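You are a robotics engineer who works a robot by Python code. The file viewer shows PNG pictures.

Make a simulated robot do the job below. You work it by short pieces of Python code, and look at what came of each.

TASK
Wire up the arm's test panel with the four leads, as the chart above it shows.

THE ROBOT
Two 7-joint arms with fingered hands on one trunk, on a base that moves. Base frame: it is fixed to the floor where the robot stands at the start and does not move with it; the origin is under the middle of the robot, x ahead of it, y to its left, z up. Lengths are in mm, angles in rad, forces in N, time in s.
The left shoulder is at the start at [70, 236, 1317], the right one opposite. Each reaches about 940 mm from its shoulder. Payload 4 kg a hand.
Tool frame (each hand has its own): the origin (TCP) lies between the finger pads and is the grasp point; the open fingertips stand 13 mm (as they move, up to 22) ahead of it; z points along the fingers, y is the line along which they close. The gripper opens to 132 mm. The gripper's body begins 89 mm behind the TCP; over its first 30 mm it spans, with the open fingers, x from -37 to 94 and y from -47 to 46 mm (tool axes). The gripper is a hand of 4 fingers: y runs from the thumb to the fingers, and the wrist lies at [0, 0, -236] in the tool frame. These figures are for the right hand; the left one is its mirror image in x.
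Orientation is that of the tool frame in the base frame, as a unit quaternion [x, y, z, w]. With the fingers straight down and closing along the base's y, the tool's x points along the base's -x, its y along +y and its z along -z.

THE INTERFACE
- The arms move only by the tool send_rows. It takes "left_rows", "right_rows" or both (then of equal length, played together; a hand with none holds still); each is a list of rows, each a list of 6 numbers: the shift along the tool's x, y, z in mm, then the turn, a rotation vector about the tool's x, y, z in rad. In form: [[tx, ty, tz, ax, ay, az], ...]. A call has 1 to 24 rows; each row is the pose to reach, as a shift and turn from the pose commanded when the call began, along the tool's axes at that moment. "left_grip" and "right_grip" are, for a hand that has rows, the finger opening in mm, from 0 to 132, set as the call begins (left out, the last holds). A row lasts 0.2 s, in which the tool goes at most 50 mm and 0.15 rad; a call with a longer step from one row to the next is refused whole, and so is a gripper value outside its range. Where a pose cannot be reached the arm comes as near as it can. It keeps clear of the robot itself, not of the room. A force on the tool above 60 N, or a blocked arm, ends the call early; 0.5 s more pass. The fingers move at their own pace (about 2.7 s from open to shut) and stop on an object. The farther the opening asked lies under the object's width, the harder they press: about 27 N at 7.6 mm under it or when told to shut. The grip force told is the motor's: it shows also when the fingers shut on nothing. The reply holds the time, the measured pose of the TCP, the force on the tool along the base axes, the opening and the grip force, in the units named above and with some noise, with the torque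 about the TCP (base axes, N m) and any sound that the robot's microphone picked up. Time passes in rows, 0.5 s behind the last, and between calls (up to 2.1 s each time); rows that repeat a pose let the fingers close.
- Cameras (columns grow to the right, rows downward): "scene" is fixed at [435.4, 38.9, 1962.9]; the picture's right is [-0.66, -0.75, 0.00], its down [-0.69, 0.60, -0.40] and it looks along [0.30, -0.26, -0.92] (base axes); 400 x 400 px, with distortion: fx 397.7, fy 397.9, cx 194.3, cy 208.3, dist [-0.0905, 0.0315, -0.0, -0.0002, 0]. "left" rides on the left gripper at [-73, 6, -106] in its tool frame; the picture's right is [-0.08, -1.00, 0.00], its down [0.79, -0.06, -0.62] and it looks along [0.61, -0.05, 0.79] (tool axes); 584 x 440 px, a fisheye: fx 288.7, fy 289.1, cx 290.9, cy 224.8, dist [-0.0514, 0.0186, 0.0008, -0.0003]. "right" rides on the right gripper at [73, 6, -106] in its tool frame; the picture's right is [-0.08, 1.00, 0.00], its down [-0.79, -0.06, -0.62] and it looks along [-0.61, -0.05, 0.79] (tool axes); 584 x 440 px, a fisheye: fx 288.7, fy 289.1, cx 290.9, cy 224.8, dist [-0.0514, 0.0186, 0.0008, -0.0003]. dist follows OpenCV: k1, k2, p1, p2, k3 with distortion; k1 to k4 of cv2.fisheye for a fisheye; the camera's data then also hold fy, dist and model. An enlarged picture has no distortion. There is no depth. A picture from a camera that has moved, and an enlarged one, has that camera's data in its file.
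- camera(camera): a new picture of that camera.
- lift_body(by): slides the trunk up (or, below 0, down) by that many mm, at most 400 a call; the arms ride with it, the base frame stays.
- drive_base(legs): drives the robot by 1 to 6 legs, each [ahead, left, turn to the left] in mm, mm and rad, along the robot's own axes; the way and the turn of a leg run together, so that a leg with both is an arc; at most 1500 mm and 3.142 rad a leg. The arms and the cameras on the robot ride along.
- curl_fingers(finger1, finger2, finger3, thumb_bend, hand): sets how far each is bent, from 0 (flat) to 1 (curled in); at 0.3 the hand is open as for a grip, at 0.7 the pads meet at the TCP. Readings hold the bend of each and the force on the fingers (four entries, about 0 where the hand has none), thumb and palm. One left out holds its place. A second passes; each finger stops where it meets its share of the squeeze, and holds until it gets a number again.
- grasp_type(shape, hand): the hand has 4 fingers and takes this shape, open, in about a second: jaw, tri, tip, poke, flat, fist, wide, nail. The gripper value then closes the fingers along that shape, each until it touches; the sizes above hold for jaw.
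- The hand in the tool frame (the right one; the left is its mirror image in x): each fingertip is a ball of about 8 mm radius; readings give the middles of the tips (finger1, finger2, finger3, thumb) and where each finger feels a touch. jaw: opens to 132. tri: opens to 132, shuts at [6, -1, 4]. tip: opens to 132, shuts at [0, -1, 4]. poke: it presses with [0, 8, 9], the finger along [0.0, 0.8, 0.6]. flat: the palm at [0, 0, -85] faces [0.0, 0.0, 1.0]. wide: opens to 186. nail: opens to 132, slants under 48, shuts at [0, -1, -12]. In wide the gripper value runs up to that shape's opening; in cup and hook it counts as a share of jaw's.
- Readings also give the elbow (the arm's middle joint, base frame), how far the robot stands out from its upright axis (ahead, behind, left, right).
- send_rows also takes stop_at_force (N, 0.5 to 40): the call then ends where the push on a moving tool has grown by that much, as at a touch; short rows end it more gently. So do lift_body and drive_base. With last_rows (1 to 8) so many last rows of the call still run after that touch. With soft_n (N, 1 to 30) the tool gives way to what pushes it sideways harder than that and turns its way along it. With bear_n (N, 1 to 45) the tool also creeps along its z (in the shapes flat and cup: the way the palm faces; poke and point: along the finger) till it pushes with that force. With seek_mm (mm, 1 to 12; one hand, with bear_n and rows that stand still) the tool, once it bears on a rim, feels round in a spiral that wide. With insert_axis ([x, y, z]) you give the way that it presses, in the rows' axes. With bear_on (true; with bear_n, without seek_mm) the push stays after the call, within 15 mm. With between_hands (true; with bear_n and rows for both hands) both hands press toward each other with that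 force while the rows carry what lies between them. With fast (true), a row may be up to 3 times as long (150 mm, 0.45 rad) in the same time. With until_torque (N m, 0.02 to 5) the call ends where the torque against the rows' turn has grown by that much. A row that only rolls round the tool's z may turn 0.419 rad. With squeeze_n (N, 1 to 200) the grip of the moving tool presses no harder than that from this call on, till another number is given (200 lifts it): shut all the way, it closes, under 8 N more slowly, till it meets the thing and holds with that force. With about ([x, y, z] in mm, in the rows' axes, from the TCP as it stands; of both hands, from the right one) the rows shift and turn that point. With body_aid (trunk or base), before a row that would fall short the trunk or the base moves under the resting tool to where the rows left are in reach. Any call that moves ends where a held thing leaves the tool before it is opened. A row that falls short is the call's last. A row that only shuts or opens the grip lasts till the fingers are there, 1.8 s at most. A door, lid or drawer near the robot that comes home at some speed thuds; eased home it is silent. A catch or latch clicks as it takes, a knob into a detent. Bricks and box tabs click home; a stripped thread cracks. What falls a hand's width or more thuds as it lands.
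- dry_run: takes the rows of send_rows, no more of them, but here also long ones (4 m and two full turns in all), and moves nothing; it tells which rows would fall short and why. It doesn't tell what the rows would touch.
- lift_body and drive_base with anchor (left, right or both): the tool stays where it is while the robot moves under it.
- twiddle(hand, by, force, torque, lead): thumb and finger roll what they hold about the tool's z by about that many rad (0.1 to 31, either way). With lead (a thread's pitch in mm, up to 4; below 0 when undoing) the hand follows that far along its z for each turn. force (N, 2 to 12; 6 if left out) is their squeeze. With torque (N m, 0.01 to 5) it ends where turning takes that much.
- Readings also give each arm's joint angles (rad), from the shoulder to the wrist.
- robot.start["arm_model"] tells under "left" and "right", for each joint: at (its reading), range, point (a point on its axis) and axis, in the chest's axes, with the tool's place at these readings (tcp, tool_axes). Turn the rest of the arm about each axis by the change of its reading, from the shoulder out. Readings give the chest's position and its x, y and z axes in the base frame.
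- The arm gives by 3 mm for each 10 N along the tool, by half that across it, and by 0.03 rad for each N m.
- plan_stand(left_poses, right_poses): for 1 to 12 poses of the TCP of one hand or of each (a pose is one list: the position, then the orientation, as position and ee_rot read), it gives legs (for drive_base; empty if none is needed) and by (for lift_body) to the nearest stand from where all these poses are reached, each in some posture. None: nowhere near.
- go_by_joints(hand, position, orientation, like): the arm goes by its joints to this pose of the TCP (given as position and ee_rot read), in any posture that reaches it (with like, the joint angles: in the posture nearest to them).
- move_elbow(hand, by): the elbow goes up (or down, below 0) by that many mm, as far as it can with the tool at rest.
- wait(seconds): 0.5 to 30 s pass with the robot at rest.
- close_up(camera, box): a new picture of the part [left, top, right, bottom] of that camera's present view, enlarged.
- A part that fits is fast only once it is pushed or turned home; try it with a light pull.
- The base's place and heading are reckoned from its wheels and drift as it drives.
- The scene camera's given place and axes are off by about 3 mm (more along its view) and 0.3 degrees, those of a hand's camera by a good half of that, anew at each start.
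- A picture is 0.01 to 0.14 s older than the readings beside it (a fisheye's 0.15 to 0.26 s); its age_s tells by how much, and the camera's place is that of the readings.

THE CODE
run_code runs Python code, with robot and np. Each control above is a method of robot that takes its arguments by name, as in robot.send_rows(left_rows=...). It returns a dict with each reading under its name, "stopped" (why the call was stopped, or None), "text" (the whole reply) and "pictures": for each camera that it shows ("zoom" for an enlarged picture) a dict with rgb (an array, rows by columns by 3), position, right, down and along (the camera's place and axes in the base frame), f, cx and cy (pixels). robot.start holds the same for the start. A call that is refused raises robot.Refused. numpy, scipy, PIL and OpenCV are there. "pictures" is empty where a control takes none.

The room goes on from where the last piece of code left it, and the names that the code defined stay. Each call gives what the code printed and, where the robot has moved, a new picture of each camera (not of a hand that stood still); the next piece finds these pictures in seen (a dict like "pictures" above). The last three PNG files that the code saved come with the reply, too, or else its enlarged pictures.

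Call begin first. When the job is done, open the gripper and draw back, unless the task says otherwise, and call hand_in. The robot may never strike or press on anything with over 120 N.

Request:
begin()

```text
The code runs in /workdir/runs/start0.
t: 0.0
left_position: [543.5, 137.0, 1293.0]
left_ee_rot: [0.0, 1.0, 0.002, -0.001]
left_wrist_force: [-0.2, 0.4, 0.4]
left_ft_torque: [-0.03, 0.03, 0.01]
left_gripper_width: 131.8
left_gripper_force: 0.0
left_shape: jaw
left_bend: [0.3, 0.3, 0.3, 0.3]
left_finger forces: [0.0, 0.1, 0.0, 0.0, 0.0, 0.0]
left_fingertips: [[-22.3, 73.8, 4.8], [-0.1, 73.3, 4.7], [23.5, 74.1, 4.1], [-0.2, -76.7, 3.9]]
left_joint angles: [2.482, 0.276, -2.155, 1.452, -1.461, 0.883, -2.182]
left_elbow: [292.6, 304.6, 1577.2]
right_position: [483.3, -295.7, 1298.8]
right_ee_rot: [0.0, 1.0, 0.001, 0.0]
right_wrist_force: [0.3, 0.0, 0.0]
right_ft_torque: [0.01, -0.04, 0.02]
right_gripper_width: 131.9
right_gripper_force: 0.0
right_shape: jaw
right_bend: [0.3, 0.3, 0.3, 0.3]
right_finger forces: [0.1, 0.0, 0.1, 0.0, 0.0, 0.0]
right_fingertips: [[23.8, 74.1, 4.8], [0.0, 74.2, 5.1], [-23.4, 73.8, 4.4], [-0.5, -74.8, 4.0]]
right_joint angles: [-0.379, 2.553, 0.695, 1.74, -1.433, 0.876, 0.777]
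right_elbow: [204.5, -409.8, 1583.3]
trunk travel left (down, up): [-797.0, 143.0]
robot x, y, heading: [0.1, 1.8, -0.0]
stands out: [644.0, 288.0, 386.0, 496.0]
chest position: [4.2, -1.6, 1317.4]
chest axes: [[1.0, 0.0, -0.0033], [0.0, 1.0, 0.0006], [0.0033, -0.0006, 1.0]]
at 0 s; pictures: scene, right, left
```

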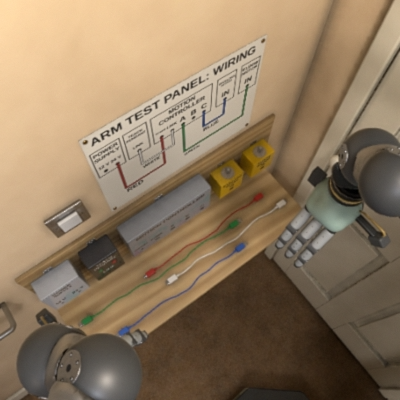

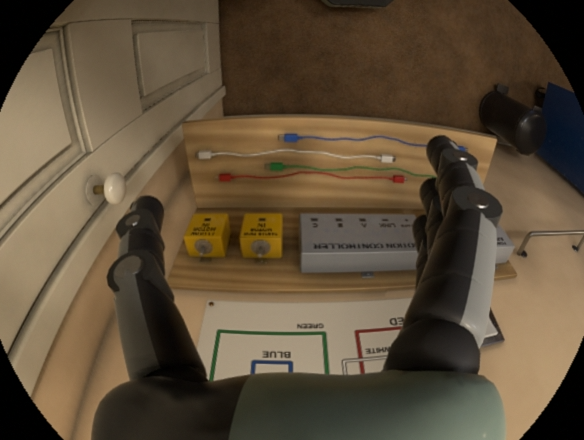

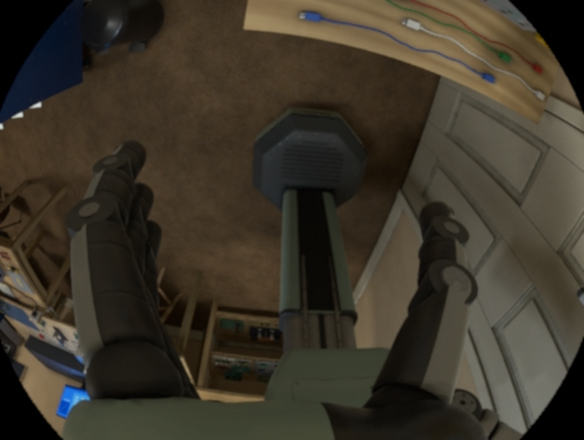

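```python
import numpy as np, json
from PIL import Image
print(robot.start.keys())
for k,v in robot.start['pictures'].items():
    print(k,{a:(b if a!='rgb' else b.shape) for a,b in v.items()})
print(robot.start['arm_model'])
r=robot.close_up(camera='scene',box=[70,30,280,220])
Image.fromarray(r['pictures']['zoom']['rgb']).save('a.png')
print({a:(b if a!='rgb' else b.shape) for a,b in r['pictures']['zoom'].items()})
r=robot.close_up(camera='scene',box=[20,190,180,350])
Image.fromarray(r['pictures']['zoom']['rgb']).save('b.png')
r=robot.close_up(camera='scene',box=[140,130,300,290])
Image.fromarray(r['pictures']['zoom']['rgb']).save('c.png')
print(r['text'])
```

```text
dict_keys(['stopped', 'text', 't', 'left_position', 'left_ee_rot', 'left_wrist_force', 'left_ft_torque', 'left_gripper_width', 'left_gripper_force', 'left_shape', 'left_bend', 'left_finger forces', 'left_fingertips', 'left_joint angles', 'left_elbow', 'right_position', 'right_ee_rot', 'right_wrist_force', 'right_ft_torque', 'right_gripper_width', 'right_gripper_force', 'right_shape', 'right_bend', 'right_finger forces', 'right_fingertips', 'right_joint angles', 'right_elbow', 'trunk travel left (down, up)', 'robot x, y, heading', 'stands out', 'chest position', 'chest axes', 'pictures', 'arm_model'])
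scene {'position': array([ 435.4,   38.9, 1962.9]), 'right': array([-0.6565, -0.7543,  0.    ]), 'down': array([-0.6922,  0.6024, -0.3975]), 'along': array([ 0.2999, -0.261 , -0.9176]), 'f': 397.7, 'cx': 194.3, 'cy': 208.3, 'fy': 397.9, 'dist': array([-0.0905,  0.0315, -0.    , -0.0002,  0.    ]), 'model': 'radial', 'age_s': 0.038, 'rgb': (400, 400, 3)}
right {'position': array([ 410.1, -290. , 1405.5]), 'right': array([7.600e-02, 9.971e-01, 9.000e-04]), 'down': array([ 0.7856, -0.0605,  0.6159]), 'along': array([ 0.6142, -0.0461, -0.7879]), 'f': 288.7, 'cx': 290.9, 'cy': 224.8, 'fy': 289.1, 'dist': array([-0.0514,  0.0186,  0.0008, -0.0003]), 'model': 'fisheye', 'age_s': 0.204, 'rgb': (440, 584, 3)}
left {'position': array([ 617. ,  141.9, 1399.7]), 'right': array([ 7.81e-02, -9.97e-01, -8.00e-04]), 'down': array([-0.7842, -0.0619,  0.6174]), 'along': array([-0.6156, -0.0476, -0.7866]), 'f': 288.7, 'cx': 290.9, 'cy': 224.8, 'fy': 289.1, 'dist': array([-0.0514,  0.0186,  0.0008, -0.0003]), 'model': 'fisheye', 'age_s': 0.222, 'rgb': (440, 584, 3)}
{'left': {'at': [2.48186, 0.27524, -2.15548, 1.45299, -1.46084, 0.88314, -2.18236], 'range': [[-1.15192, 2.96706], [-0.40143, 2.56563], [-2.56563, 2.56563], [0.03491, 2.51327], [-1.46608, 1.46608], [-2.00713, 2.00713], [-3.00197, 3.00197]], 'point': [[65.6, 163.0, 0.4], [65.6, 236.3, 0.4], [126.8, 264.7, 79.8], [287.7, 305.7, 260.2], [483.4, 102.8, 266.0], [533.3, 137.6, 216.4], [533.6, 137.6, 161.4]], 'axis': [[0.0, -1.0, 0.0006], [-0.7922, 0.0004, 0.6103], [-0.5873, -0.2723, -0.7622], [0.569, 0.5308, -0.6281], [-0.5156, -0.3648, -0.7753], [-0.5743, 0.8186, -0.0032], [-0.0052, 0.0003, 1.0]], 'slides': [False, False, False, False, False, False, False], 'tcp': [534.5, 137.6, -19.9], 'tool_axes': [[-1.0, -0.0002, -0.0052], [-0.0002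, 1.0, -0.0003], [0.0052, -0.0003, -1.0]]}, 'right': {'at': [-0.37926, 2.55411, 0.69429, 1.74009, -1.43292, 0.87668, 0.7758], 'range': [[-1.15192, 2.96706], [-0.40143, 2.56563], [-2.56563, 2.56563], [0.03491, 2.51327], [-1.46608, 1.46608], [-2.00713, 2.00713], [-3.00197, 3.00197]], 'point': [[65.6, -161.5, 0.6], [65.6, -234.7, 0.6], [97.5, -292.4, 81.4], [198.3, -410.4, 271.2], [431.2, -251.5, 271.9], [473.7, -294.6, 222.0], [474.0, -294.6, 167.0]], 'axis': [[0.0, -1.0, 0.0006], [-0.9302, 0.0002, 0.3671], [0.3055, -0.5539, 0.7745], [-0.4387, 0.64, 0.6308], [0.4435, -0.4562, 0.7714], [0.7138, 0.7003, 0.0038], [0.0058, -0.0005, -1.0]], 'slides': [False, False, False, False, False, False, False], 'tcp': [475.1, -294.7, -14.3], 'tool_axes': [[-1.0, 0.0, -0.0058], [0.0, 1.0, -0.0005], [0.0058, -0.0005, -1.0]]}}
{'position': array([ 435.4,   38.9, 1962.9]), 'right': array([-0.6565, -0.7543,  0.    ]), 'down': array([-0.6922,  0.6024, -0.3975]), 'along': array([ 0.2999, -0.261 , -0.9176]), 'f': 739.6, 'cx': 236.9, 'cy': 358.9, 'age_s': 0.038, 'rgb': (400, 400, 3)}
2.48 times; it has an f, cx and cy of its own
at 0 s; pictures: a.png, b.png, c.png
```

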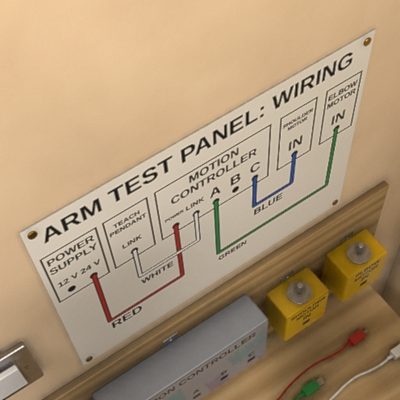

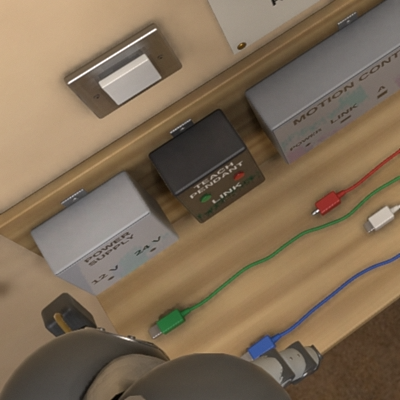

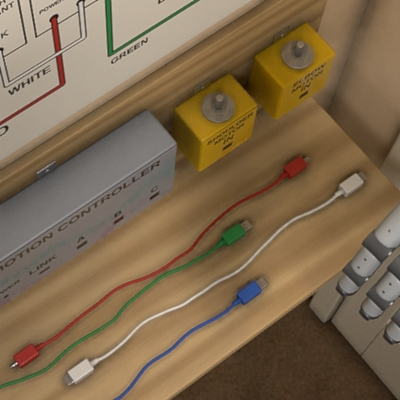

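```python
def zoom(cam,box,name,scale=2):
    r=robot.close_up(camera=cam,box=[int(b) for b in box])
    z=r['pictures']['zoom']
    im=Image.fromarray(z['rgb'])
    if scale!=1: im=im.resize((int(im.width*scale),int(im.height*scale)),Image.LANCZOS)
    im.save(name)
    return z
z=zoom('scene',[85,100,195,210],'a.png')
z=zoom('scene',[165,50,275,160],'b.png')
z=zoom('right',[170,110,340,280],'c.png')
```

```text
at 0 s; pictures: a.png, b.png, c.png
```

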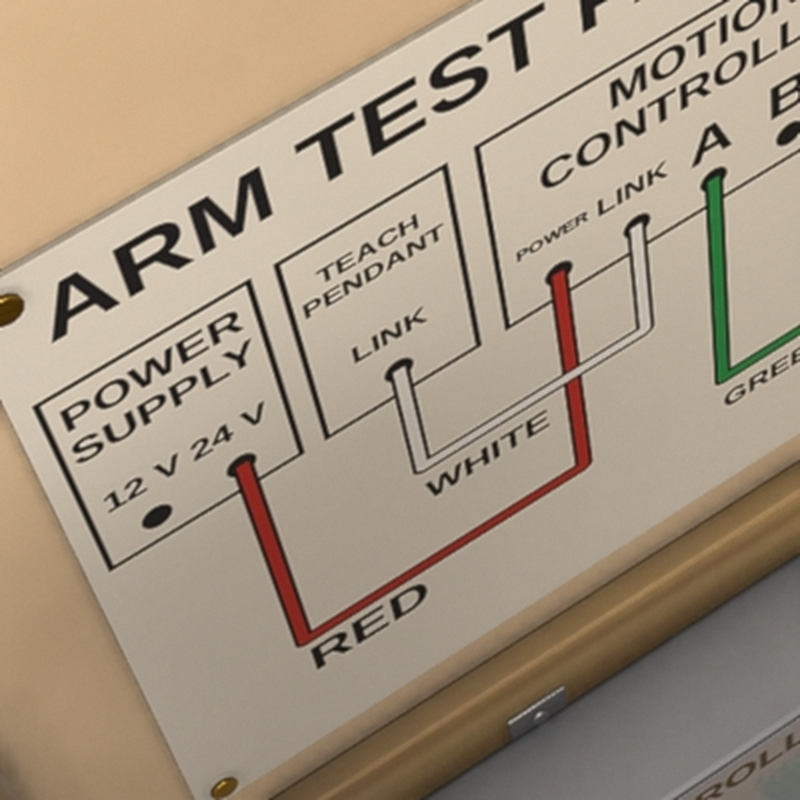

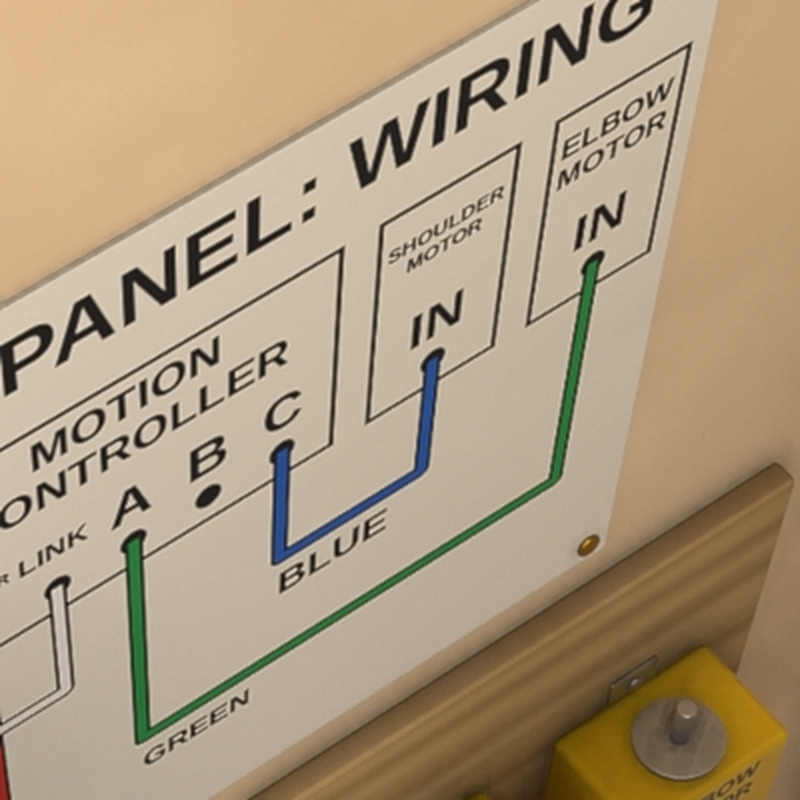

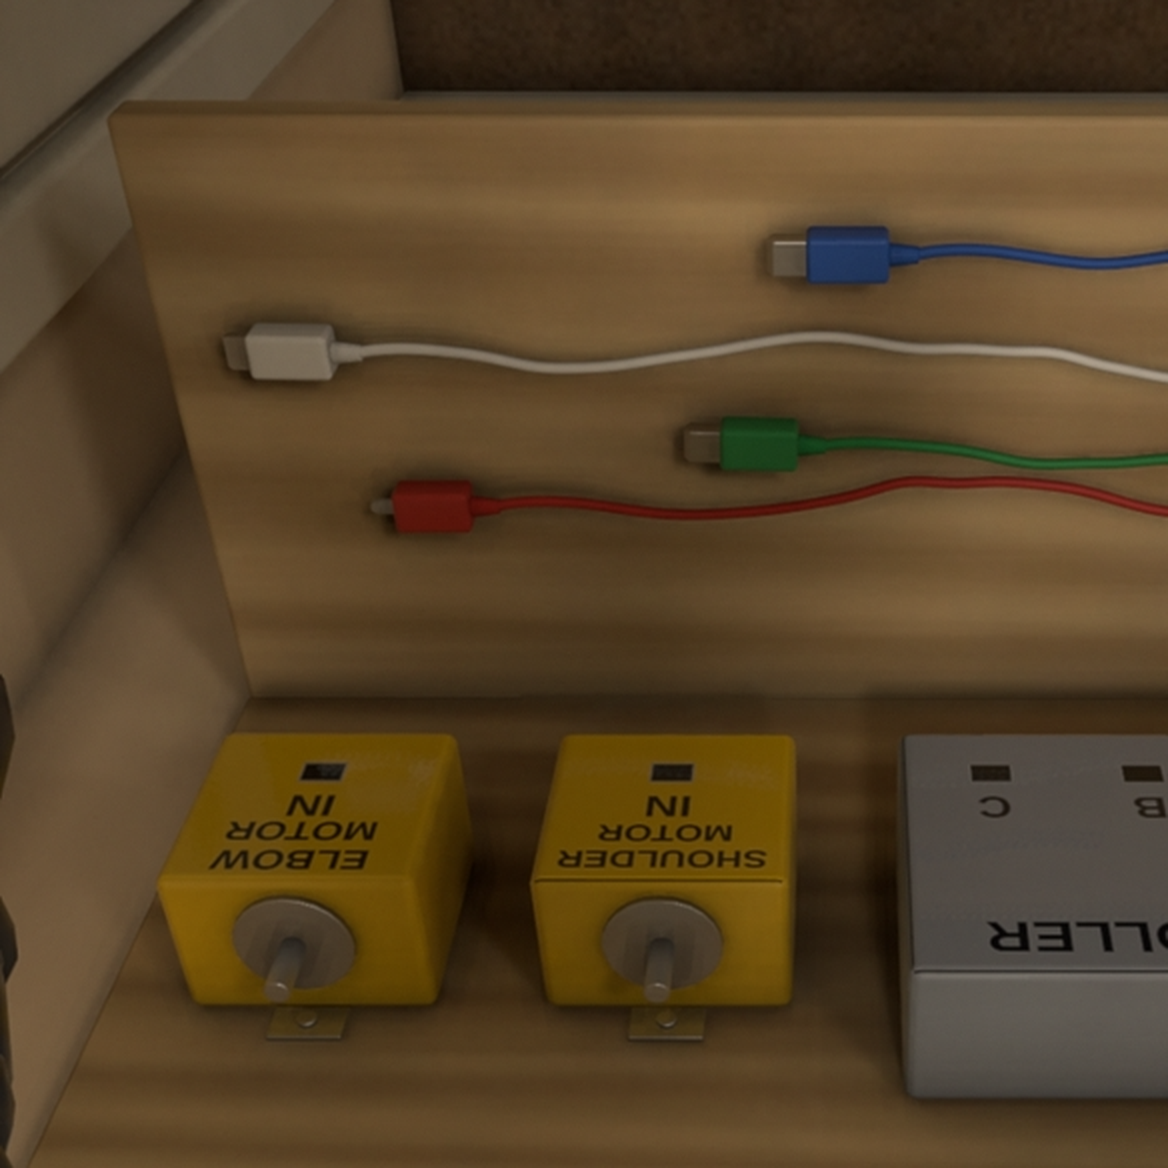

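```python
import cv2
from scipy.spatial.transform import Rotation as Rot
np.set_printoptions(precision=2,suppress=True,linewidth=160)
def camR(p): return np.array([p['right'],p['down'],p['along']],float).T
def ray(p,u,v):
    K=np.array([[p['f'],0,p['cx']],[0,p.get('fy',p['f']),p['cy']],[0,0,1]],float)
    pt=np.array([[[u,v]]],float)
    m=p.get('model')
    if m=='fisheye': n=cv2.fisheye.undistortPoints(pt,K,np.array(p['dist'],float))[0,0]
    elif m=='radial': n=cv2.undistortPoints(pt,K,np.array(p['dist'],float))[0,0]
    else: n=np.array([(u-p['cx'])/p['f'],(v-p['cy'])/p['f']])
    d=camR(p)@np.array([n[0],n[1],1.]); return np.array(p['position'],float),d/np.linalg.norm(d)
def proj(p,X):
    X=np.atleast_2d(np.array(X,float)); c=(X-p['position'])@camR(p)
    K=np.array([[p['f'],0,p['cx']],[0,p.get('fy',p['f']),p['cy']],[0,0,1]],float)
    m=p.get('model')
    if m=='fisheye': o=cv2.fisheye.projectPoints(c[None],np.zeros(3),np.zeros(3),K,np.array(p['dist'],float))[0][0]
    elif m=='radial': o=cv2.projectPoints(c,np.zeros(3),np.zeros(3),K,np.array(p['dist'],float))[0][:,0]
    else: o=c[:,:2]/c[:,2:]*p['f']+[p['cx'],p['cy']]
    return o if len(o)>1 else o[0]
def tri(rays):
    A=np.zeros((3,3));b=np.zeros(3)
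    for o,d in rays:
        M=np.eye(3)-np.outer(d,d);A+=M;b+=M@o
    X=np.linalg.solve(A,b)
    return X,[float(np.round(np.linalg.norm(np.cross(X-o,d)),2)) for o,d in rays]
def onplane(r,axis,val):
    o,d=r; return o+d*(val-o[axis])/d[axis]
P0=robot.start['pictures']
S,R0,L0=P0['scene'],P0['right'],P0['left']
pts={'blueR':[(240,247),(291,138),(488,77)],'whiteR':[(281,203),(205,155),(540,95)],'redR':[(258,198),(226,177),(537,68)],'greenR':[(232,225),(277,166),(505,57)],
'blueL':[(124,330),None,(313,16)],'whiteL':[(173,278),(387,159),(413,24)],'redL':[(151,273),(398,179),None],
'elbowIN':[(261,167),(207,219),None],'shIN':[(230,187),(263,219),None]}
for k,v in pts.items():
    print(k,*tri([ray(c,*q) for c,q in zip((S,R0,L0),v) if q]))
Image.fromarray(R0['rgb']).resize((1168,880),Image.LANCZOS).save('a.png')
Image.fromarray(S['rgb']).resize((1200,1200),Image.LANCZOS).save('b.png')
z=zoom('right',[320,110,520,290],'c.png')
```

```text
blueR [ 626.33 -305.43  827.05] [4.64, 2.08, 2.61]
whiteR [ 644.24 -499.33  831.87] [3.73, 1.69, 2.11]
redR [ 706.37 -460.13  830.43] [5.93, 2.07, 4.33]
greenR [ 691.66 -339.    829.75] [5.78, 2.82, 3.79]
blueL [663.47 104.55 802.44] [2.01, 2.01]
whiteL [684.69 -92.16 830.43] [4.32, 1.55, 2.85]
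redL [737.56 -55.94 828.14] [3.83, 3.83]
elbowIN [ 739.52 -486.15  945.55] [1.56, 1.56]
shIN [ 751.71 -371.9   942.94] [0.08, 0.08]
at 0 s; pictures: a.png, b.png, c.png
```

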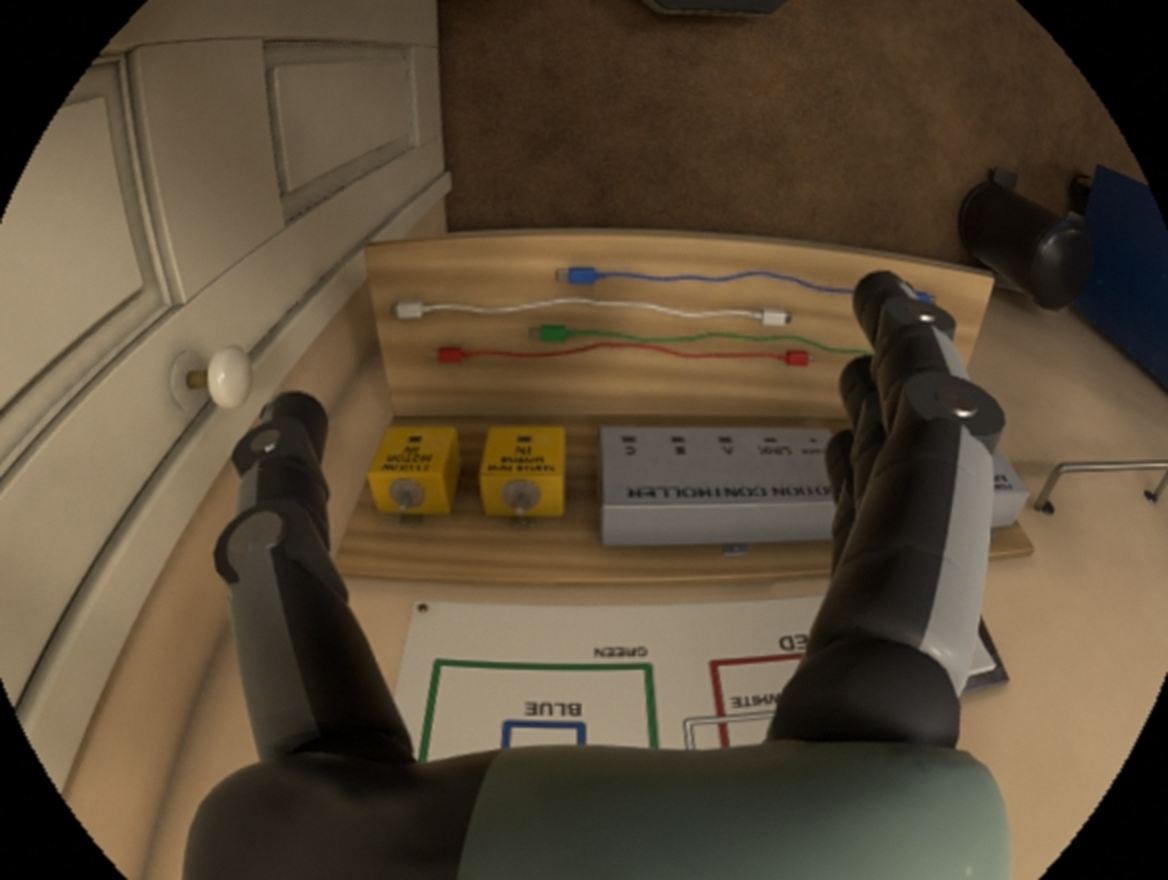

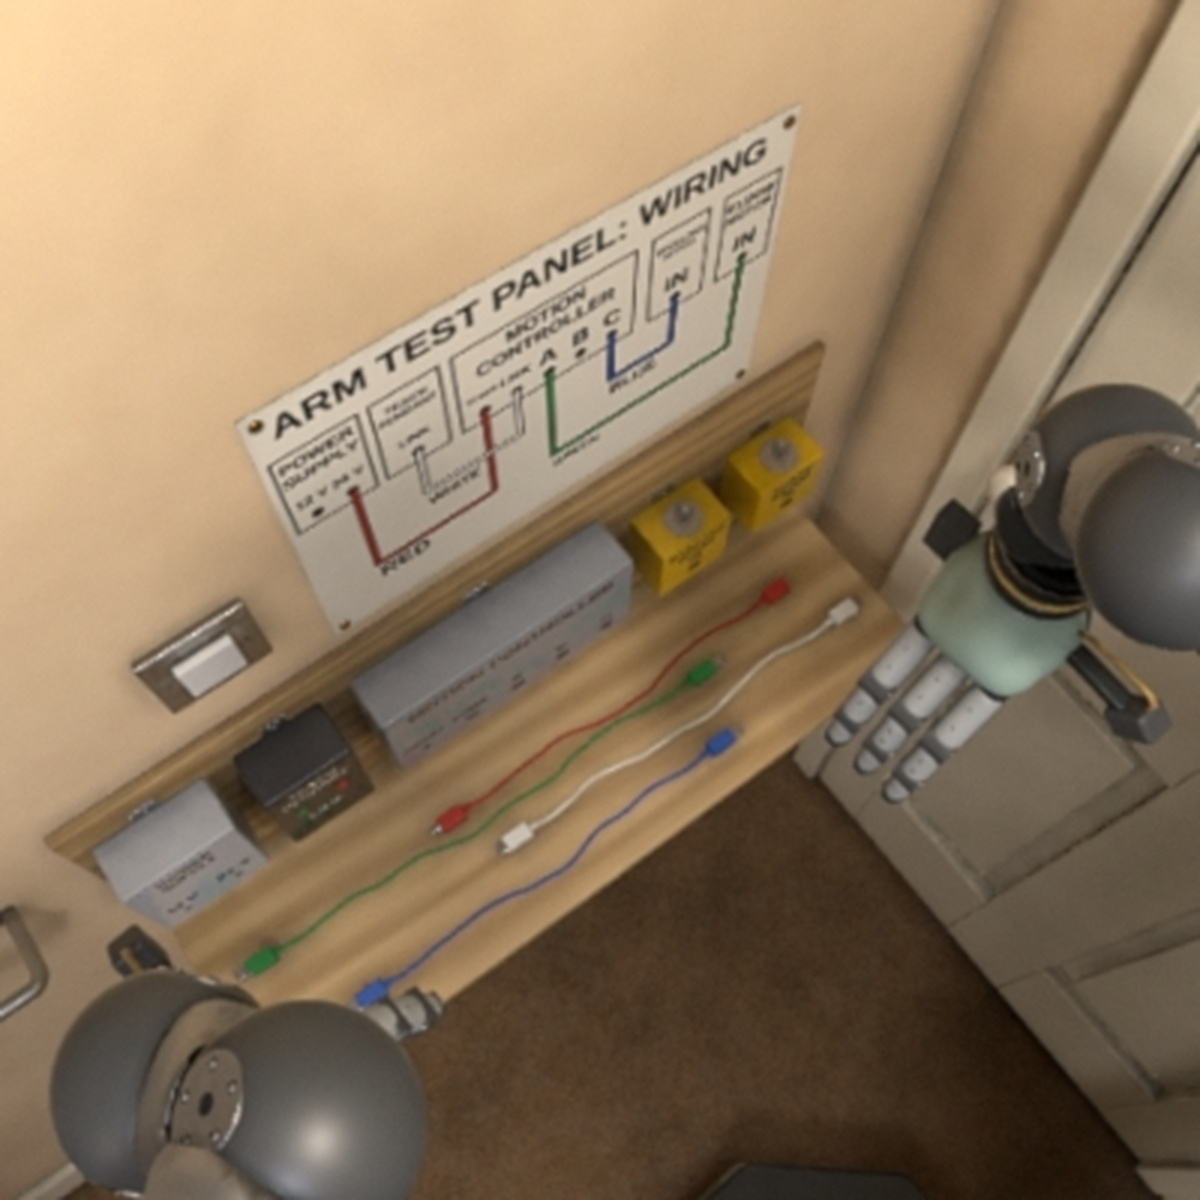

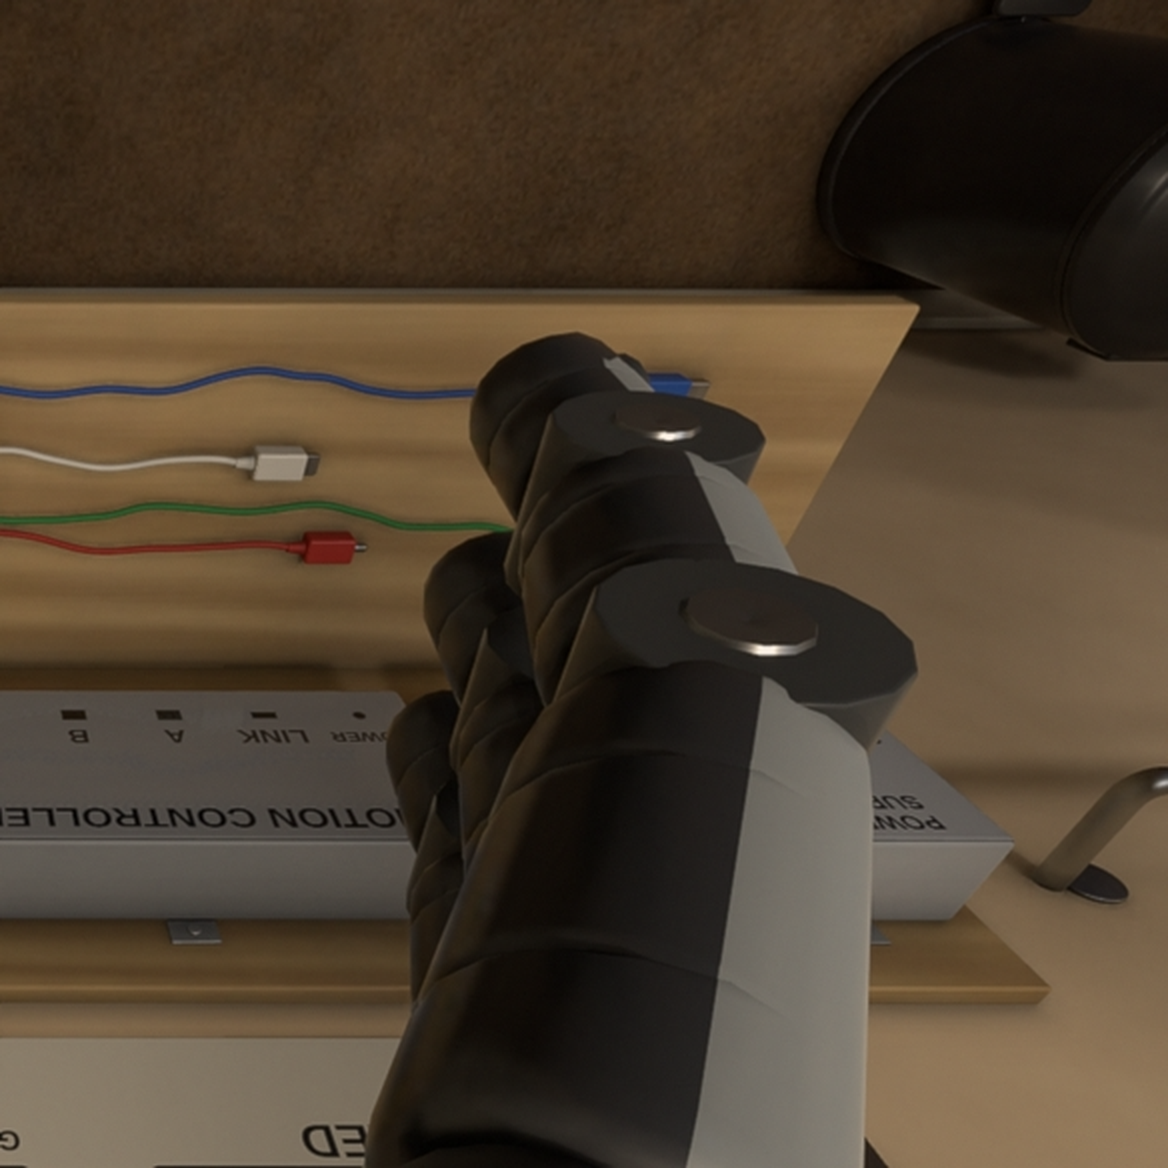

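```python
from scipy.spatial.transform import Slerp
last=robot.start
def upd(r):
    global last
    if 'left_position' in r: last=r
    return r
def pose(h,r=None):
    r=r or last
    return np.array(r[h+'_position'],float),Rot.from_quat(r[h+'_ee_rot']).as_matrix()
def brief(h,r=None):
    r=r or last
    print(h,'t',r['t'],'p',r[h+'_position'],'F',r[h+'_wrist_force'],'T',r[h+'_ft_torque'],'w',r[h+'_gripper_width'],r[h+'_gripper_force'],'stop',r['stopped'],'elb',r[h+'_elbow'],'q',r[h+'_joint angles'])
def mkrows(p0,R0,p1,R1,step=35,astep=0.11,nmin=1):
    rv=Rot.from_matrix(R0.T@R1).as_rotvec(); d=R0.T@(np.array(p1,float)-p0)
    n=int(max(nmin,np.ceil(np.linalg.norm(d)/step),np.ceil(np.linalg.norm(rv)/astep)))
    return [list(map(float,np.r_[d*i/n,rv*i/n])) for i in range(1,n+1)]
def goto(h,p1,R1=None,step=35,astep=0.11,grip=None,dry=False,quiet=False,**kw):
    p0,R0=pose(h)
    if R1 is None: R1=R0
    if dry:
        rows=mkrows(p0,R0,p1,R1,1e4,1e4,nmin=12)
        r=robot.dry_run(**{h+'_rows':rows}); print(r['text']); return r
    for it in range(8):
        p0,R0=pose(h)
        rows=mkrows(p0,R0,p1,R1,step,astep)
        a={h+'_rows':rows[:24]}
        if grip is not None: a[h+'_grip']=grip
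        r=upd(robot.send_rows(**a,**kw))
        if r['stopped'] or len(rows)<=24: break
    p,R=pose(h)
    if not quiet or r['stopped']:
        brief(h); print('   err',p-p1,np.round(Rot.from_matrix(R@R1.T).as_rotvec(),3))
    return r
def Rz(a): return Rot.from_rotvec([0,0,a]).as_matrix()
def Ry(a): return Rot.from_rotvec([0,a,0]).as_matrix()
def Rx(a): return Rot.from_rotvec([a,0,0]).as_matrix()
D=np.diag([-1.,1,-1])
def ori(h,yaw,tilt):
    # camera trails behind; fingers lean toward heading yaw by tilt from straight down
    return Rz(yaw)@Ry(-tilt)@(D if h=='right' else Rz(np.pi)@D)
rad=np.radians
YAW=-0.076
print(ori('right',YAW,rad(30)))
r=upd(robot.grasp_type(shape='tip',hand='right')); print(r['text'])
goto('right',[560,-300,1080],ori('right',YAW,rad(30)),dry=True)
```

```text
[[-0.86  0.08  0.5 ]
 [ 0.07  1.   -0.04]
 [-0.5   0.   -0.87]]
t: 0.9
left_position: [543.5, 137.5, 1293.5]
left_ee_rot: [0.0, 1.0, 0.002, -0.001]
left_wrist_force: [-0.5, -1.0, 0.4]
left_ft_torque: [0.01, 0.02, 0.02]
left_gripper_width: 131.8
left_gripper_force: 0.0
left_shape: jaw
left_bend: [0.3, 0.3, 0.3, 0.3]
left_finger forces: [0.0, 0.0, 0.1, 0.1, 0.0, 0.1]
left_fingertips: [[-22.3, 73.8, 4.8], [-0.1, 73.3, 4.7], [23.5, 74.1, 4.1], [-0.2, -76.7, 3.9]]
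left_joint angles: [2.484, 0.274, -2.157, 1.45, -1.463, 0.885, -2.187]
left_elbow: [295.8, 302.2, 1577.5]
right_position: [483.3, -295.2, 1299.0]
right_ee_rot: [0.0, 1.0, 0.002, -0.001]
right_wrist_force: [-0.4, 0.4, 0.0]
right_ft_torque: [0.0, 0.02, 0.01]
right_gripper_width: 132.0
right_gripper_force: 0.0
right_shape: tip
right_bend: [0.03, 0.3, 0.03, 0.27]
right_finger forces: [0.0, 0.0, 0.0, 0.1, 0.1, 0.0]
right_fingertips: [[22.8, 100.6, -11.5], [0.0, 74.2, 5.1], [-23.4, 101.3, -11.2], [0.1, -76.2, 4.6]]
right_joint angles: [-0.38, 2.555, 0.695, 1.738, -1.433, 0.878, 0.777]
right_elbow: [204.5, -409.8, 1583.3]
trunk travel left (down, up): [-797.0, 143.0]
robot x, y, heading: [0.1, 1.8, -0.0]
stands out: [644.0, 288.0, 385.0, 496.0]
chest position: [4.2, -1.6, 1317.4]
chest axes: [[1.0, 0.0, -0.0033], [0.0, 1.0, 0.0006], [0.0033, -0.0006, 1.0]]
every row is in reach
right fingertips at the last pose, as now bent (base frame): [[542.0, -199.0, 1079.0], [568.0, -228.0, 1076.0], [581.0, -201.0, 1102.0], [556.0, -377.0, 1078.0]]
at 1 s; pictures: scene
```

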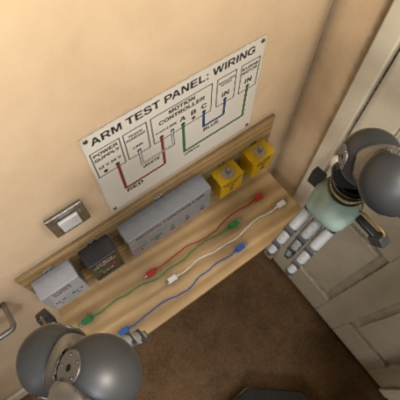

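```python
r=goto('right',[560,-300,1080],ori('right',YAW,rad(30)))
views={}
views['r1']=robot.camera(camera='right')['pictures']['right']
print(r['stands out'])
```

```text
right t 2.8 p [560.2, -301.7, 1078.7] F [-0.7, 0.1, 0.4] T [-0.02, 0.0, 0.02] w 131.9 0.1 stop None elb [249.7, -487.6, 1480.0] q [-0.717, 2.278, 0.597, 2.185, -0.888, -0.222, 1.21]
   err [ 0.2 -1.7 -1.3] [-0.01 -0.   -0.  ]
[644.0, 288.0, 386.0, 572.0]
at 3 s; pictures: scene, right
```

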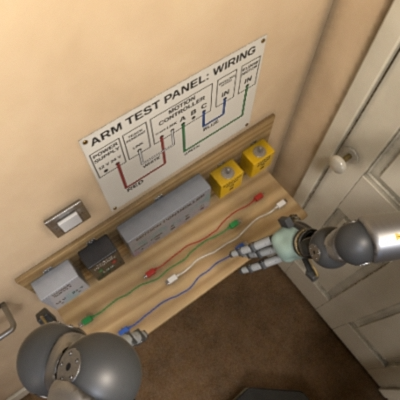

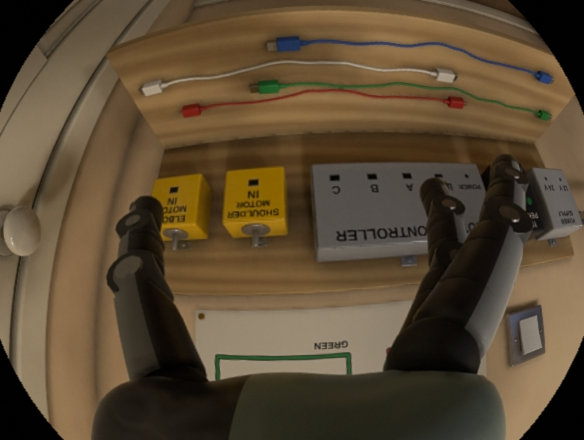

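```python
R1=views['r1']
print('knob',*tri([ray(S,344,162),ray(R0,115,188),ray(R1,19,231)]))
print('door bottom corner',onplane(ray(R0,222,86),2,0),onplane(ray(R0,219,2),2,0), onplane(ray(S,270,257),2,0), onplane(ray(S,385,385),2,0))
print('shelf corner R',*tri([ray(R0,182.5,123),ray(R1,107,48)]))
print('shelf back corner R',*tri([ray(R0,197,207),ray(R1,164,149)]))
print('elbowIN',*tri([ray(R0,207,219),ray(R1,174,189)]))
print('shIN',*tri([ray(R0,263,219.5),ray(R1,253.5,182)]))
print('C',*tri([ray(R0,314,219.5),ray(R1,334.5,177.5)]))
print('A',*tri([ray(R0,362.5,219.5),ray(R1,407,175.5)]))
print('ctrl top front R',*tri([ray(R0,301,253),ray(R1,316,247)]))
print('ctrl bot front R',*tri([ray(R0,300,213.5),ray(R1,312,165)]))
z=zoom('right',[220,155,300,235],'a.png')
z=zoom('right',[315,140,425,250],'b.png')
z=zoom('right',[230,20,320,110],'c.png')
```

```text
knob [ 579.19 -593.71 1059.54] [12.21, 8.18, 4.18]
door bottom corner [ 621.55 -642.87    0.  ] [ 182.31 -603.66    0.  ] [ 616.62 -633.73    0.  ] [-179.9  -600.82    0.  ]
shelf corner R [ 570.56 -550.6   796.17] [1.46, 1.46]
shelf back corner R [ 785.49 -555.42  828.14] [0.34, 0.34]
elbowIN [ 742.24 -488.03  943.6 ] [0.79, 0.79]
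shIN [ 750.58 -372.57  945.57] [1.1, 1.1]
C [ 758.25 -270.33  946.29] [0.44, 0.44]
A [ 766.07 -171.31  946.23] [1.13, 1.13]
ctrl top front R [ 765.01 -299.76 1033.26] [1.07, 1.07]
ctrl bot front R [ 756.5  -297.55  925.38] [0.3, 0.3]
at 3 s; pictures: a.png, b.png, c.png
```

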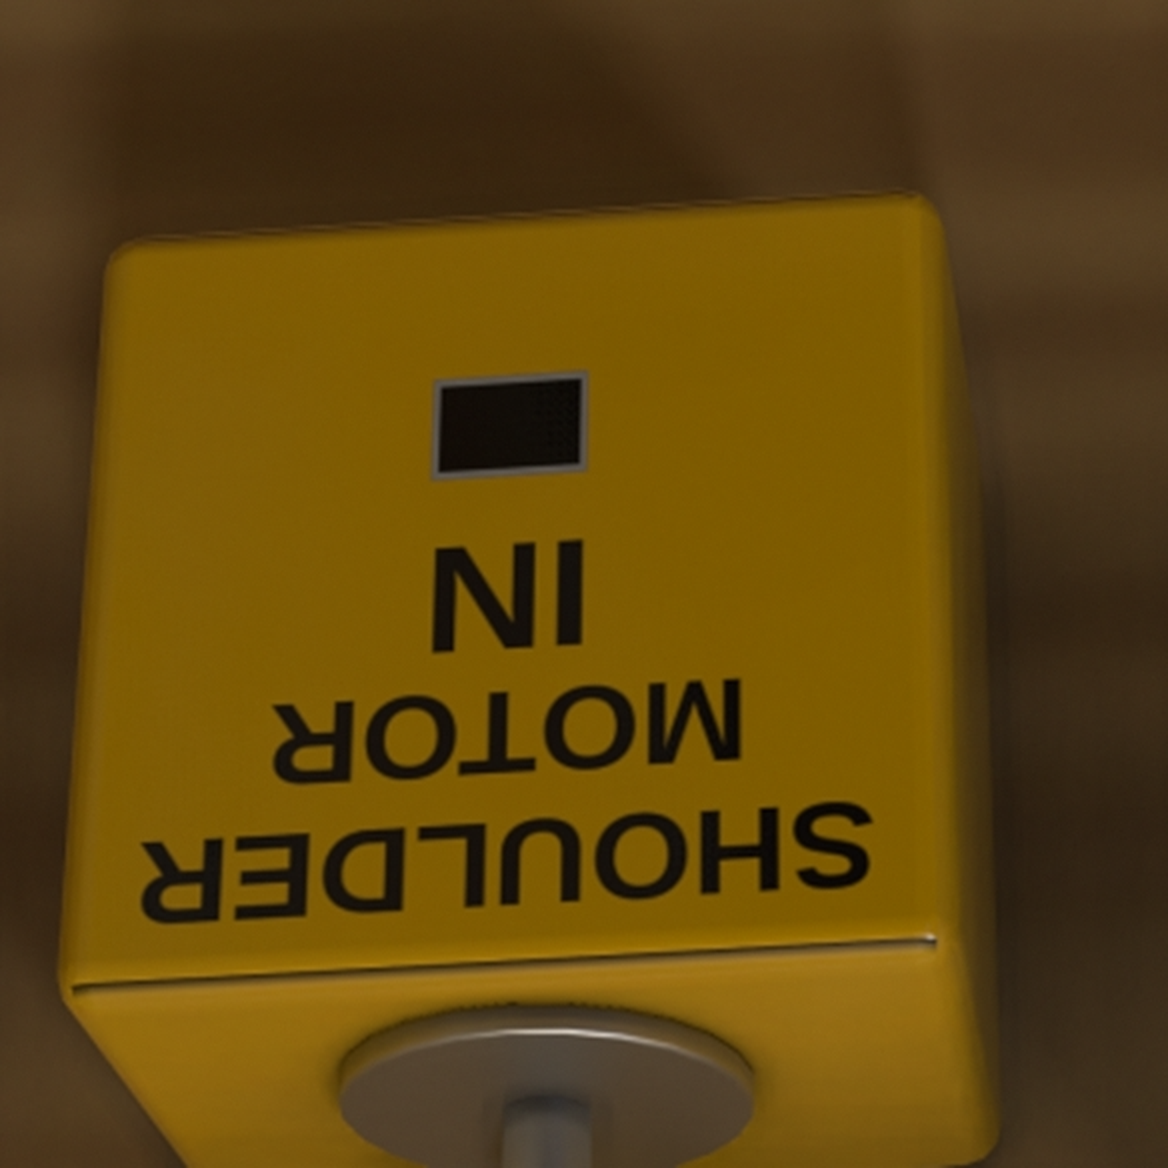

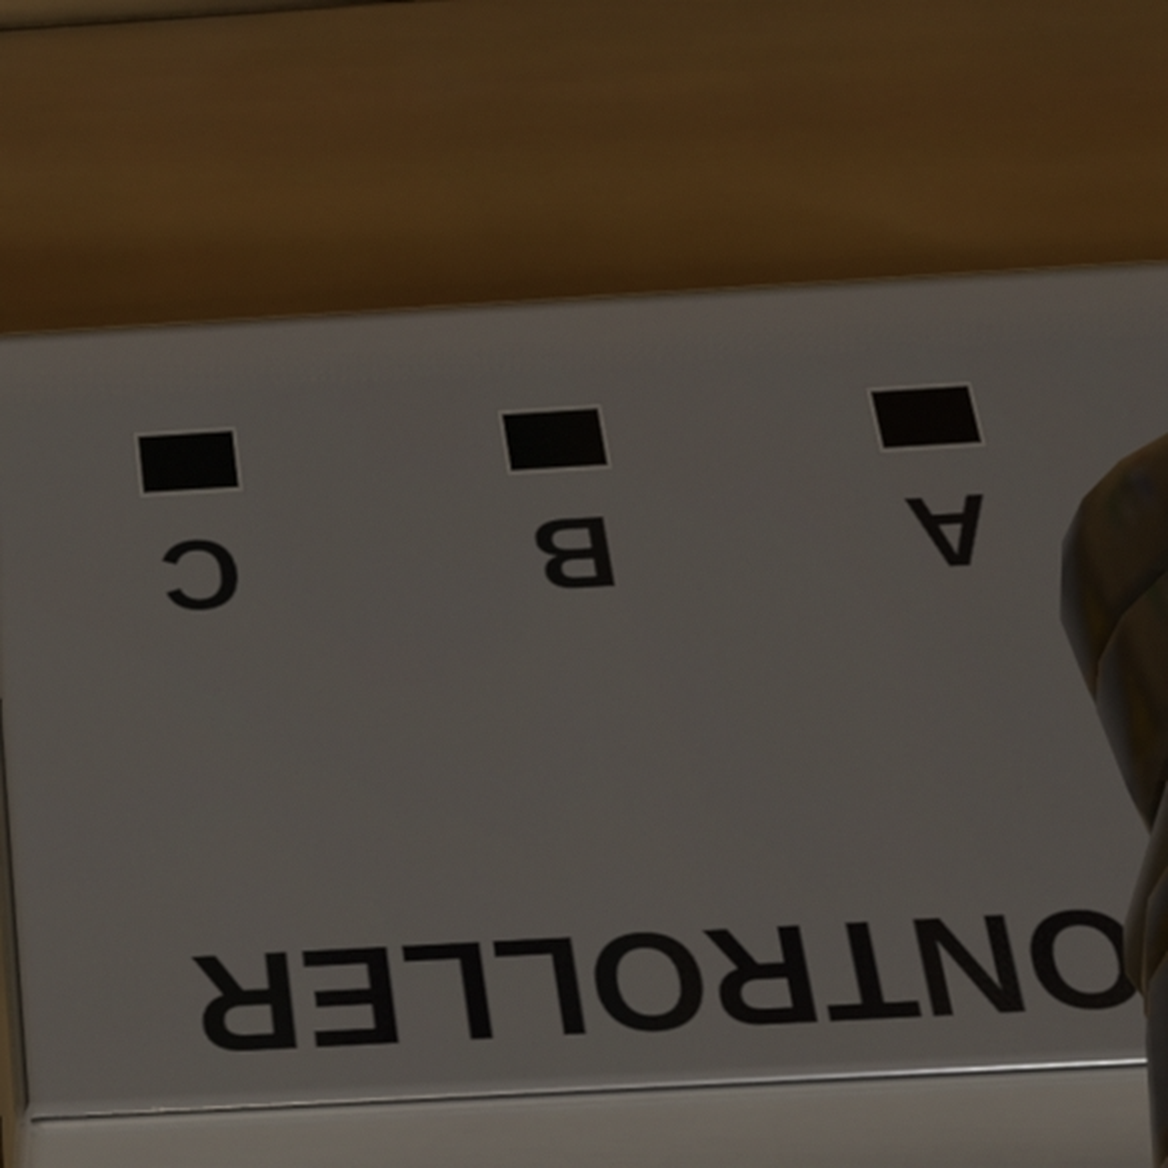

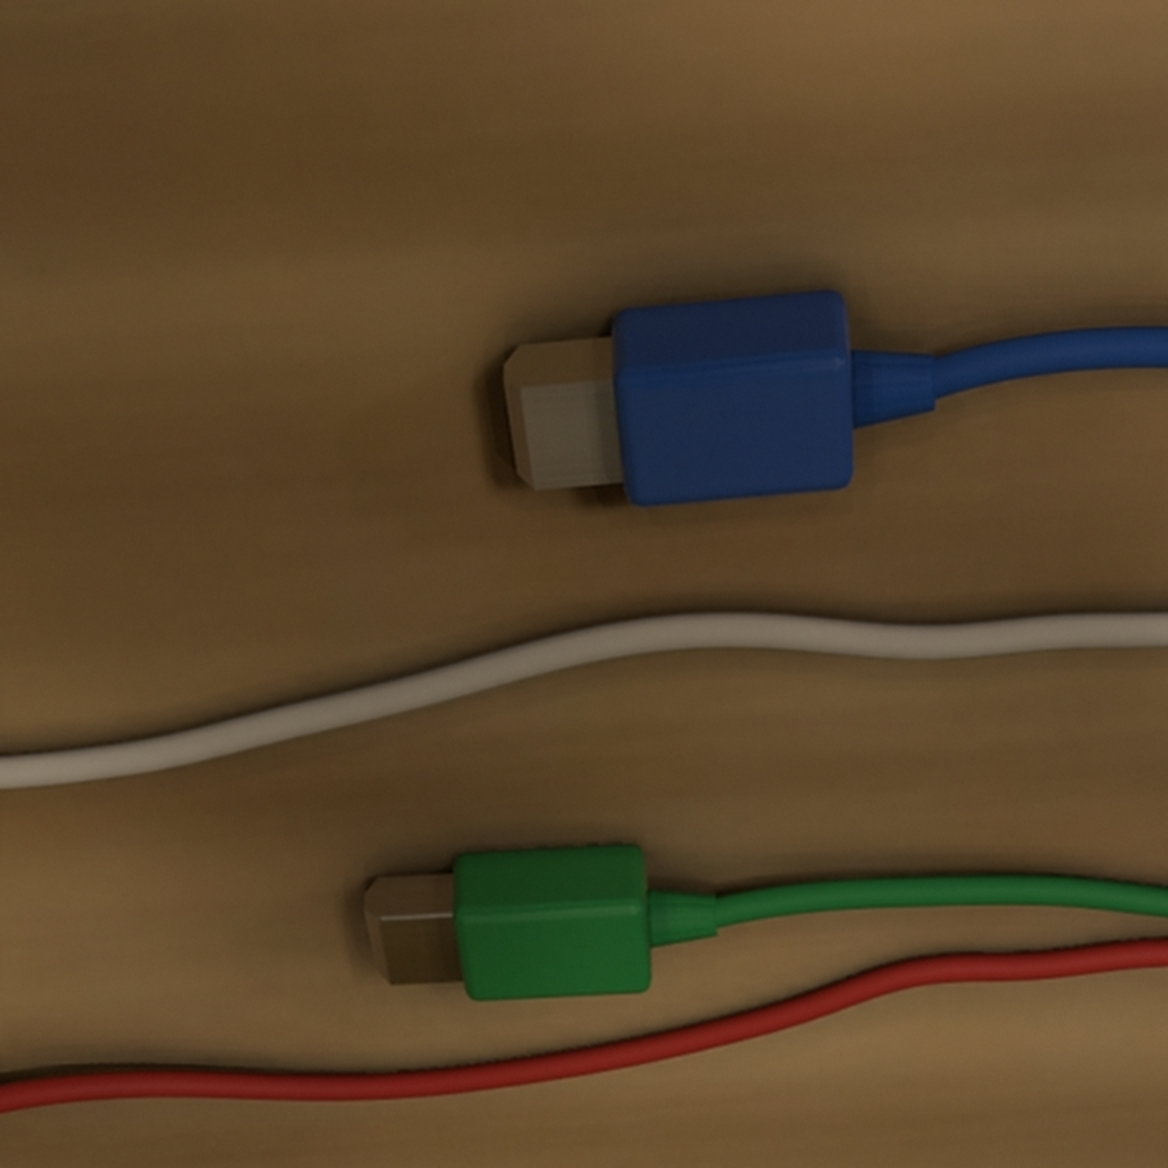

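```python
AM=robot.start['arm_model']
def fk(h,q,chest=None):
    m=AM[h]; R=np.eye(3); t=np.zeros(3); P=[]
    for i in range(7):
        p=np.array(m['point'][i]); a=np.array(m['axis'][i]); a=a/np.linalg.norm(a)
        P.append(R@p+t)
        Ri=Rot.from_rotvec(a*(q[i]-m['at'][i])).as_matrix()
        t=t+R@(p-Ri@p); R=R@Ri
    c=np.array(last['chest position'] if chest is None else chest,float)
    CA=np.array(last['chest axes']).T
    return CA@(R@np.array(m['tcp'])+t)+c, CA@R@np.array(m['tool_axes']).T, np.array(P)@CA.T+c
print(fk('right',last['right_joint angles']),pose('right'))
from scipy.optimize import least_squares
def ik(h,p,R,q0,chest=None,w=3.):
    rg=np.array(AM[h]['range'])
    def f(q):
        pp,RR,P=fk(h,q,chest)
        return np.r_[pp-p,300*Rot.from_matrix(RR@R.T).as_rotvec(),w*(q-q0)]
    s=least_squares(f,np.clip(q0,rg[:,0]+.051,rg[:,1]-.051),bounds=(rg[:,0]+.05,rg[:,1]-.05))
    return s.x,np.linalg.norm(s.fun[:6]),fk(h,s.x,chest)[2][3]
q0=np.array(last['right_joint angles'])
T={'elbowIN':([725,-487,945],0),'C':([742,-270,945],0),'24V':([772,115,945],0),'whiteR':([644,-499,830],-90),'redR':([706,-460,830],-90),'blueR':([626,-305,830],-90),'blueL':([657,100,830],90),'greenL':([730,150,830],90),'redL':([737,-56,830],90),'mid':([660,-250,830],90)}
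for chest in ([84,150,1317],[84,150,1200],[124,120,1250]):
    print(chest)
    for k,(p,y) in T.items():
        q,e,el=ik('right',np.array(p),ori('right',YAW+rad(y),rad(35)),q0,chest)
        print('  ',k,q,round(e,1),el)
```

```text
(array([ 556.77, -300.9 , 1081.75]), array([[-0.86,  0.08,  0.5 ],
       [ 0.06,  1.  , -0.04],
       [-0.5 , -0.01, -0.86]]), array([[  70.89, -161.91, 1318.33],
       [  70.86, -235.11, 1318.28],
       [ 115.46, -314.35, 1369.35],
       [ 247.66, -487.8 , 1481.37],
       [ 413.01, -294.32, 1360.05],
       [ 438.01, -290.59, 1285.79],
       [ 465.63, -292.97, 1238.28]])) (array([ 560.2, -301.7, 1078.7]), array([[-0.86,  0.08,  0.5 ],
       [ 0.06,  1.  , -0.04],
       [-0.5 , -0.01, -0.87]]))
[84, 150, 1317]
   elbowIN [-1.1   2.21  0.04  1.22  0.04  0.23  0.71] 1.4 [ 348.49 -363.7  1382.68]
   C [-1.1   2.3   0.41  1.66 -0.33 -0.21  0.81] 0.1 [ 376.29 -336.71 1399.56]
   24V [-1.1   2.52  0.77  1.97 -0.52 -0.35  1.18] 166.1 [ 422.38 -270.63 1429.9 ]
   whiteR [-1.1   2.46 -0.01  1.5  -0.59 -0.01  2.35] 105.9 [ 404.07 -304.17 1410.77]
   redR [-1.1   2.52  0.06  1.48 -0.61  0.03  2.38] 133.3 [ 415.84 -286.88 1416.78]
   blueR [-1.1   2.52  0.28  1.77 -0.84 -0.11  2.59] 110.4 [ 418.88 -281.38 1419.59]
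   blueL [-1.1   2.52  0.43  1.94 -0.04  0.17 -0.25] 153.7 [ 420.47 -277.78 1422.21]
   greenL [-1.1   2.52  0.52  1.89 -0.08  0.19 -0.21] 209.3 [ 421.2  -275.76 1424.  ]
   redL [-1.1   2.52  0.26  1.67  0.05  0.39 -0.31] 137.4 [ 418.68 -281.78 1419.33]
   mid [-1.1   2.34  0.03  1.52  0.14  0.61 -0.52] 91.9 [ 379.85 -333.81 1398.53]
[84, 150, 1200]
   elbowIN [-0.78  2.02  0.3   1.31 -0.49  0.27  0.38] 0.1 [ 283.52 -393.41 1292.18]
   C [-0.84  2.2   0.5   1.75 -0.63 -0.11  0.79] 0.0 [ 329.01 -356.66 1324.87]
   24V [-1.1   2.52  1.02  1.93 -0.79 -0.3   1.24] 123.1 [ 422.19 -266.62 1319.69]
   whiteR [-1.1   2.52  0.1   1.35 -0.83  0.12  2.28] 30.4 [ 416.57 -285.68 1300.28]
   redR [-1.1   2.52  0.23  1.33 -0.89  0.1   2.25] 64.7 [ 418.38 -282.38 1301.97]
   blueR [-1.1   2.52  0.52  1.7  -1.19 -0.04  2.56] 44.4 [ 421.2  -275.76 1306.99]
   blueL [-1.1   2.52  0.6   1.88 -0.17  0.28 -0.19] 71.7 [ 421.73 -274.   1308.78]
   greenL [-1.1   2.52  0.67  1.83 -0.19  0.28 -0.17] 135.3 [ 422.09 -272.48 1310.51]
   redL [-1.1   2.52  0.39  1.53 -0.04  0.6  -0.28] 57.3 [ 420.1  -278.69 1304.48]
   mid [-1.1   2.36  0.08  1.33  0.17  0.9  -0.43] 13.9 [ 385.75 -327.17 1284.62]
[124, 120, 1250]
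   elbowIN [-0.72  1.88  0.26  1.51 -0.51  0.08  0.33] 0.1 [ 287.26 -443.13 1315.73]
   C [-0.9   2.17  0.47  1.9  -0.58 -0.28  0.84] 0.0 [ 369.33 -393.54 1358.07]
   24V [-1.1   2.52  0.94  2.04 -0.7  -0.36  1.28] 145.9 [ 462.4  -297.76 1367.45]
   whiteR [-1.1   2.52  0.06  1.53 -0.76  0.01  2.41] 38.5 [ 455.85 -316.87 1349.78]
   redR [-1.1   2.52  0.19  1.49 -0.83  0.03  2.38] 69.4 [ 457.74 -313.59 1351.29]
   blueR [-1.1   2.52  0.44  1.85 -1.09 -0.1   2.69] 63.8 [ 460.61 -307.43 1355.5 ]
   blueL [-1.1   2.52  0.54  2.01 -0.12  0.15 -0.19] 105.2 [ 461.36 -305.26 1357.48]
   greenL [-1.1   2.52  0.62  1.94 -0.15  0.18 -0.16] 163.4 [ 461.86 -303.51 1359.32]
   redL [-1.1   2.52  0.34  1.69  0.    0.44 -0.28] 74.2 [ 459.65 -309.73 1353.7 ]
   mid [-1.1   2.35  0.04  1.51  0.17  0.72 -0.48] 22.0 [ 422.88 -360.46 1333.08]
at 3 s; pictures: none, as the robot has not moved
```

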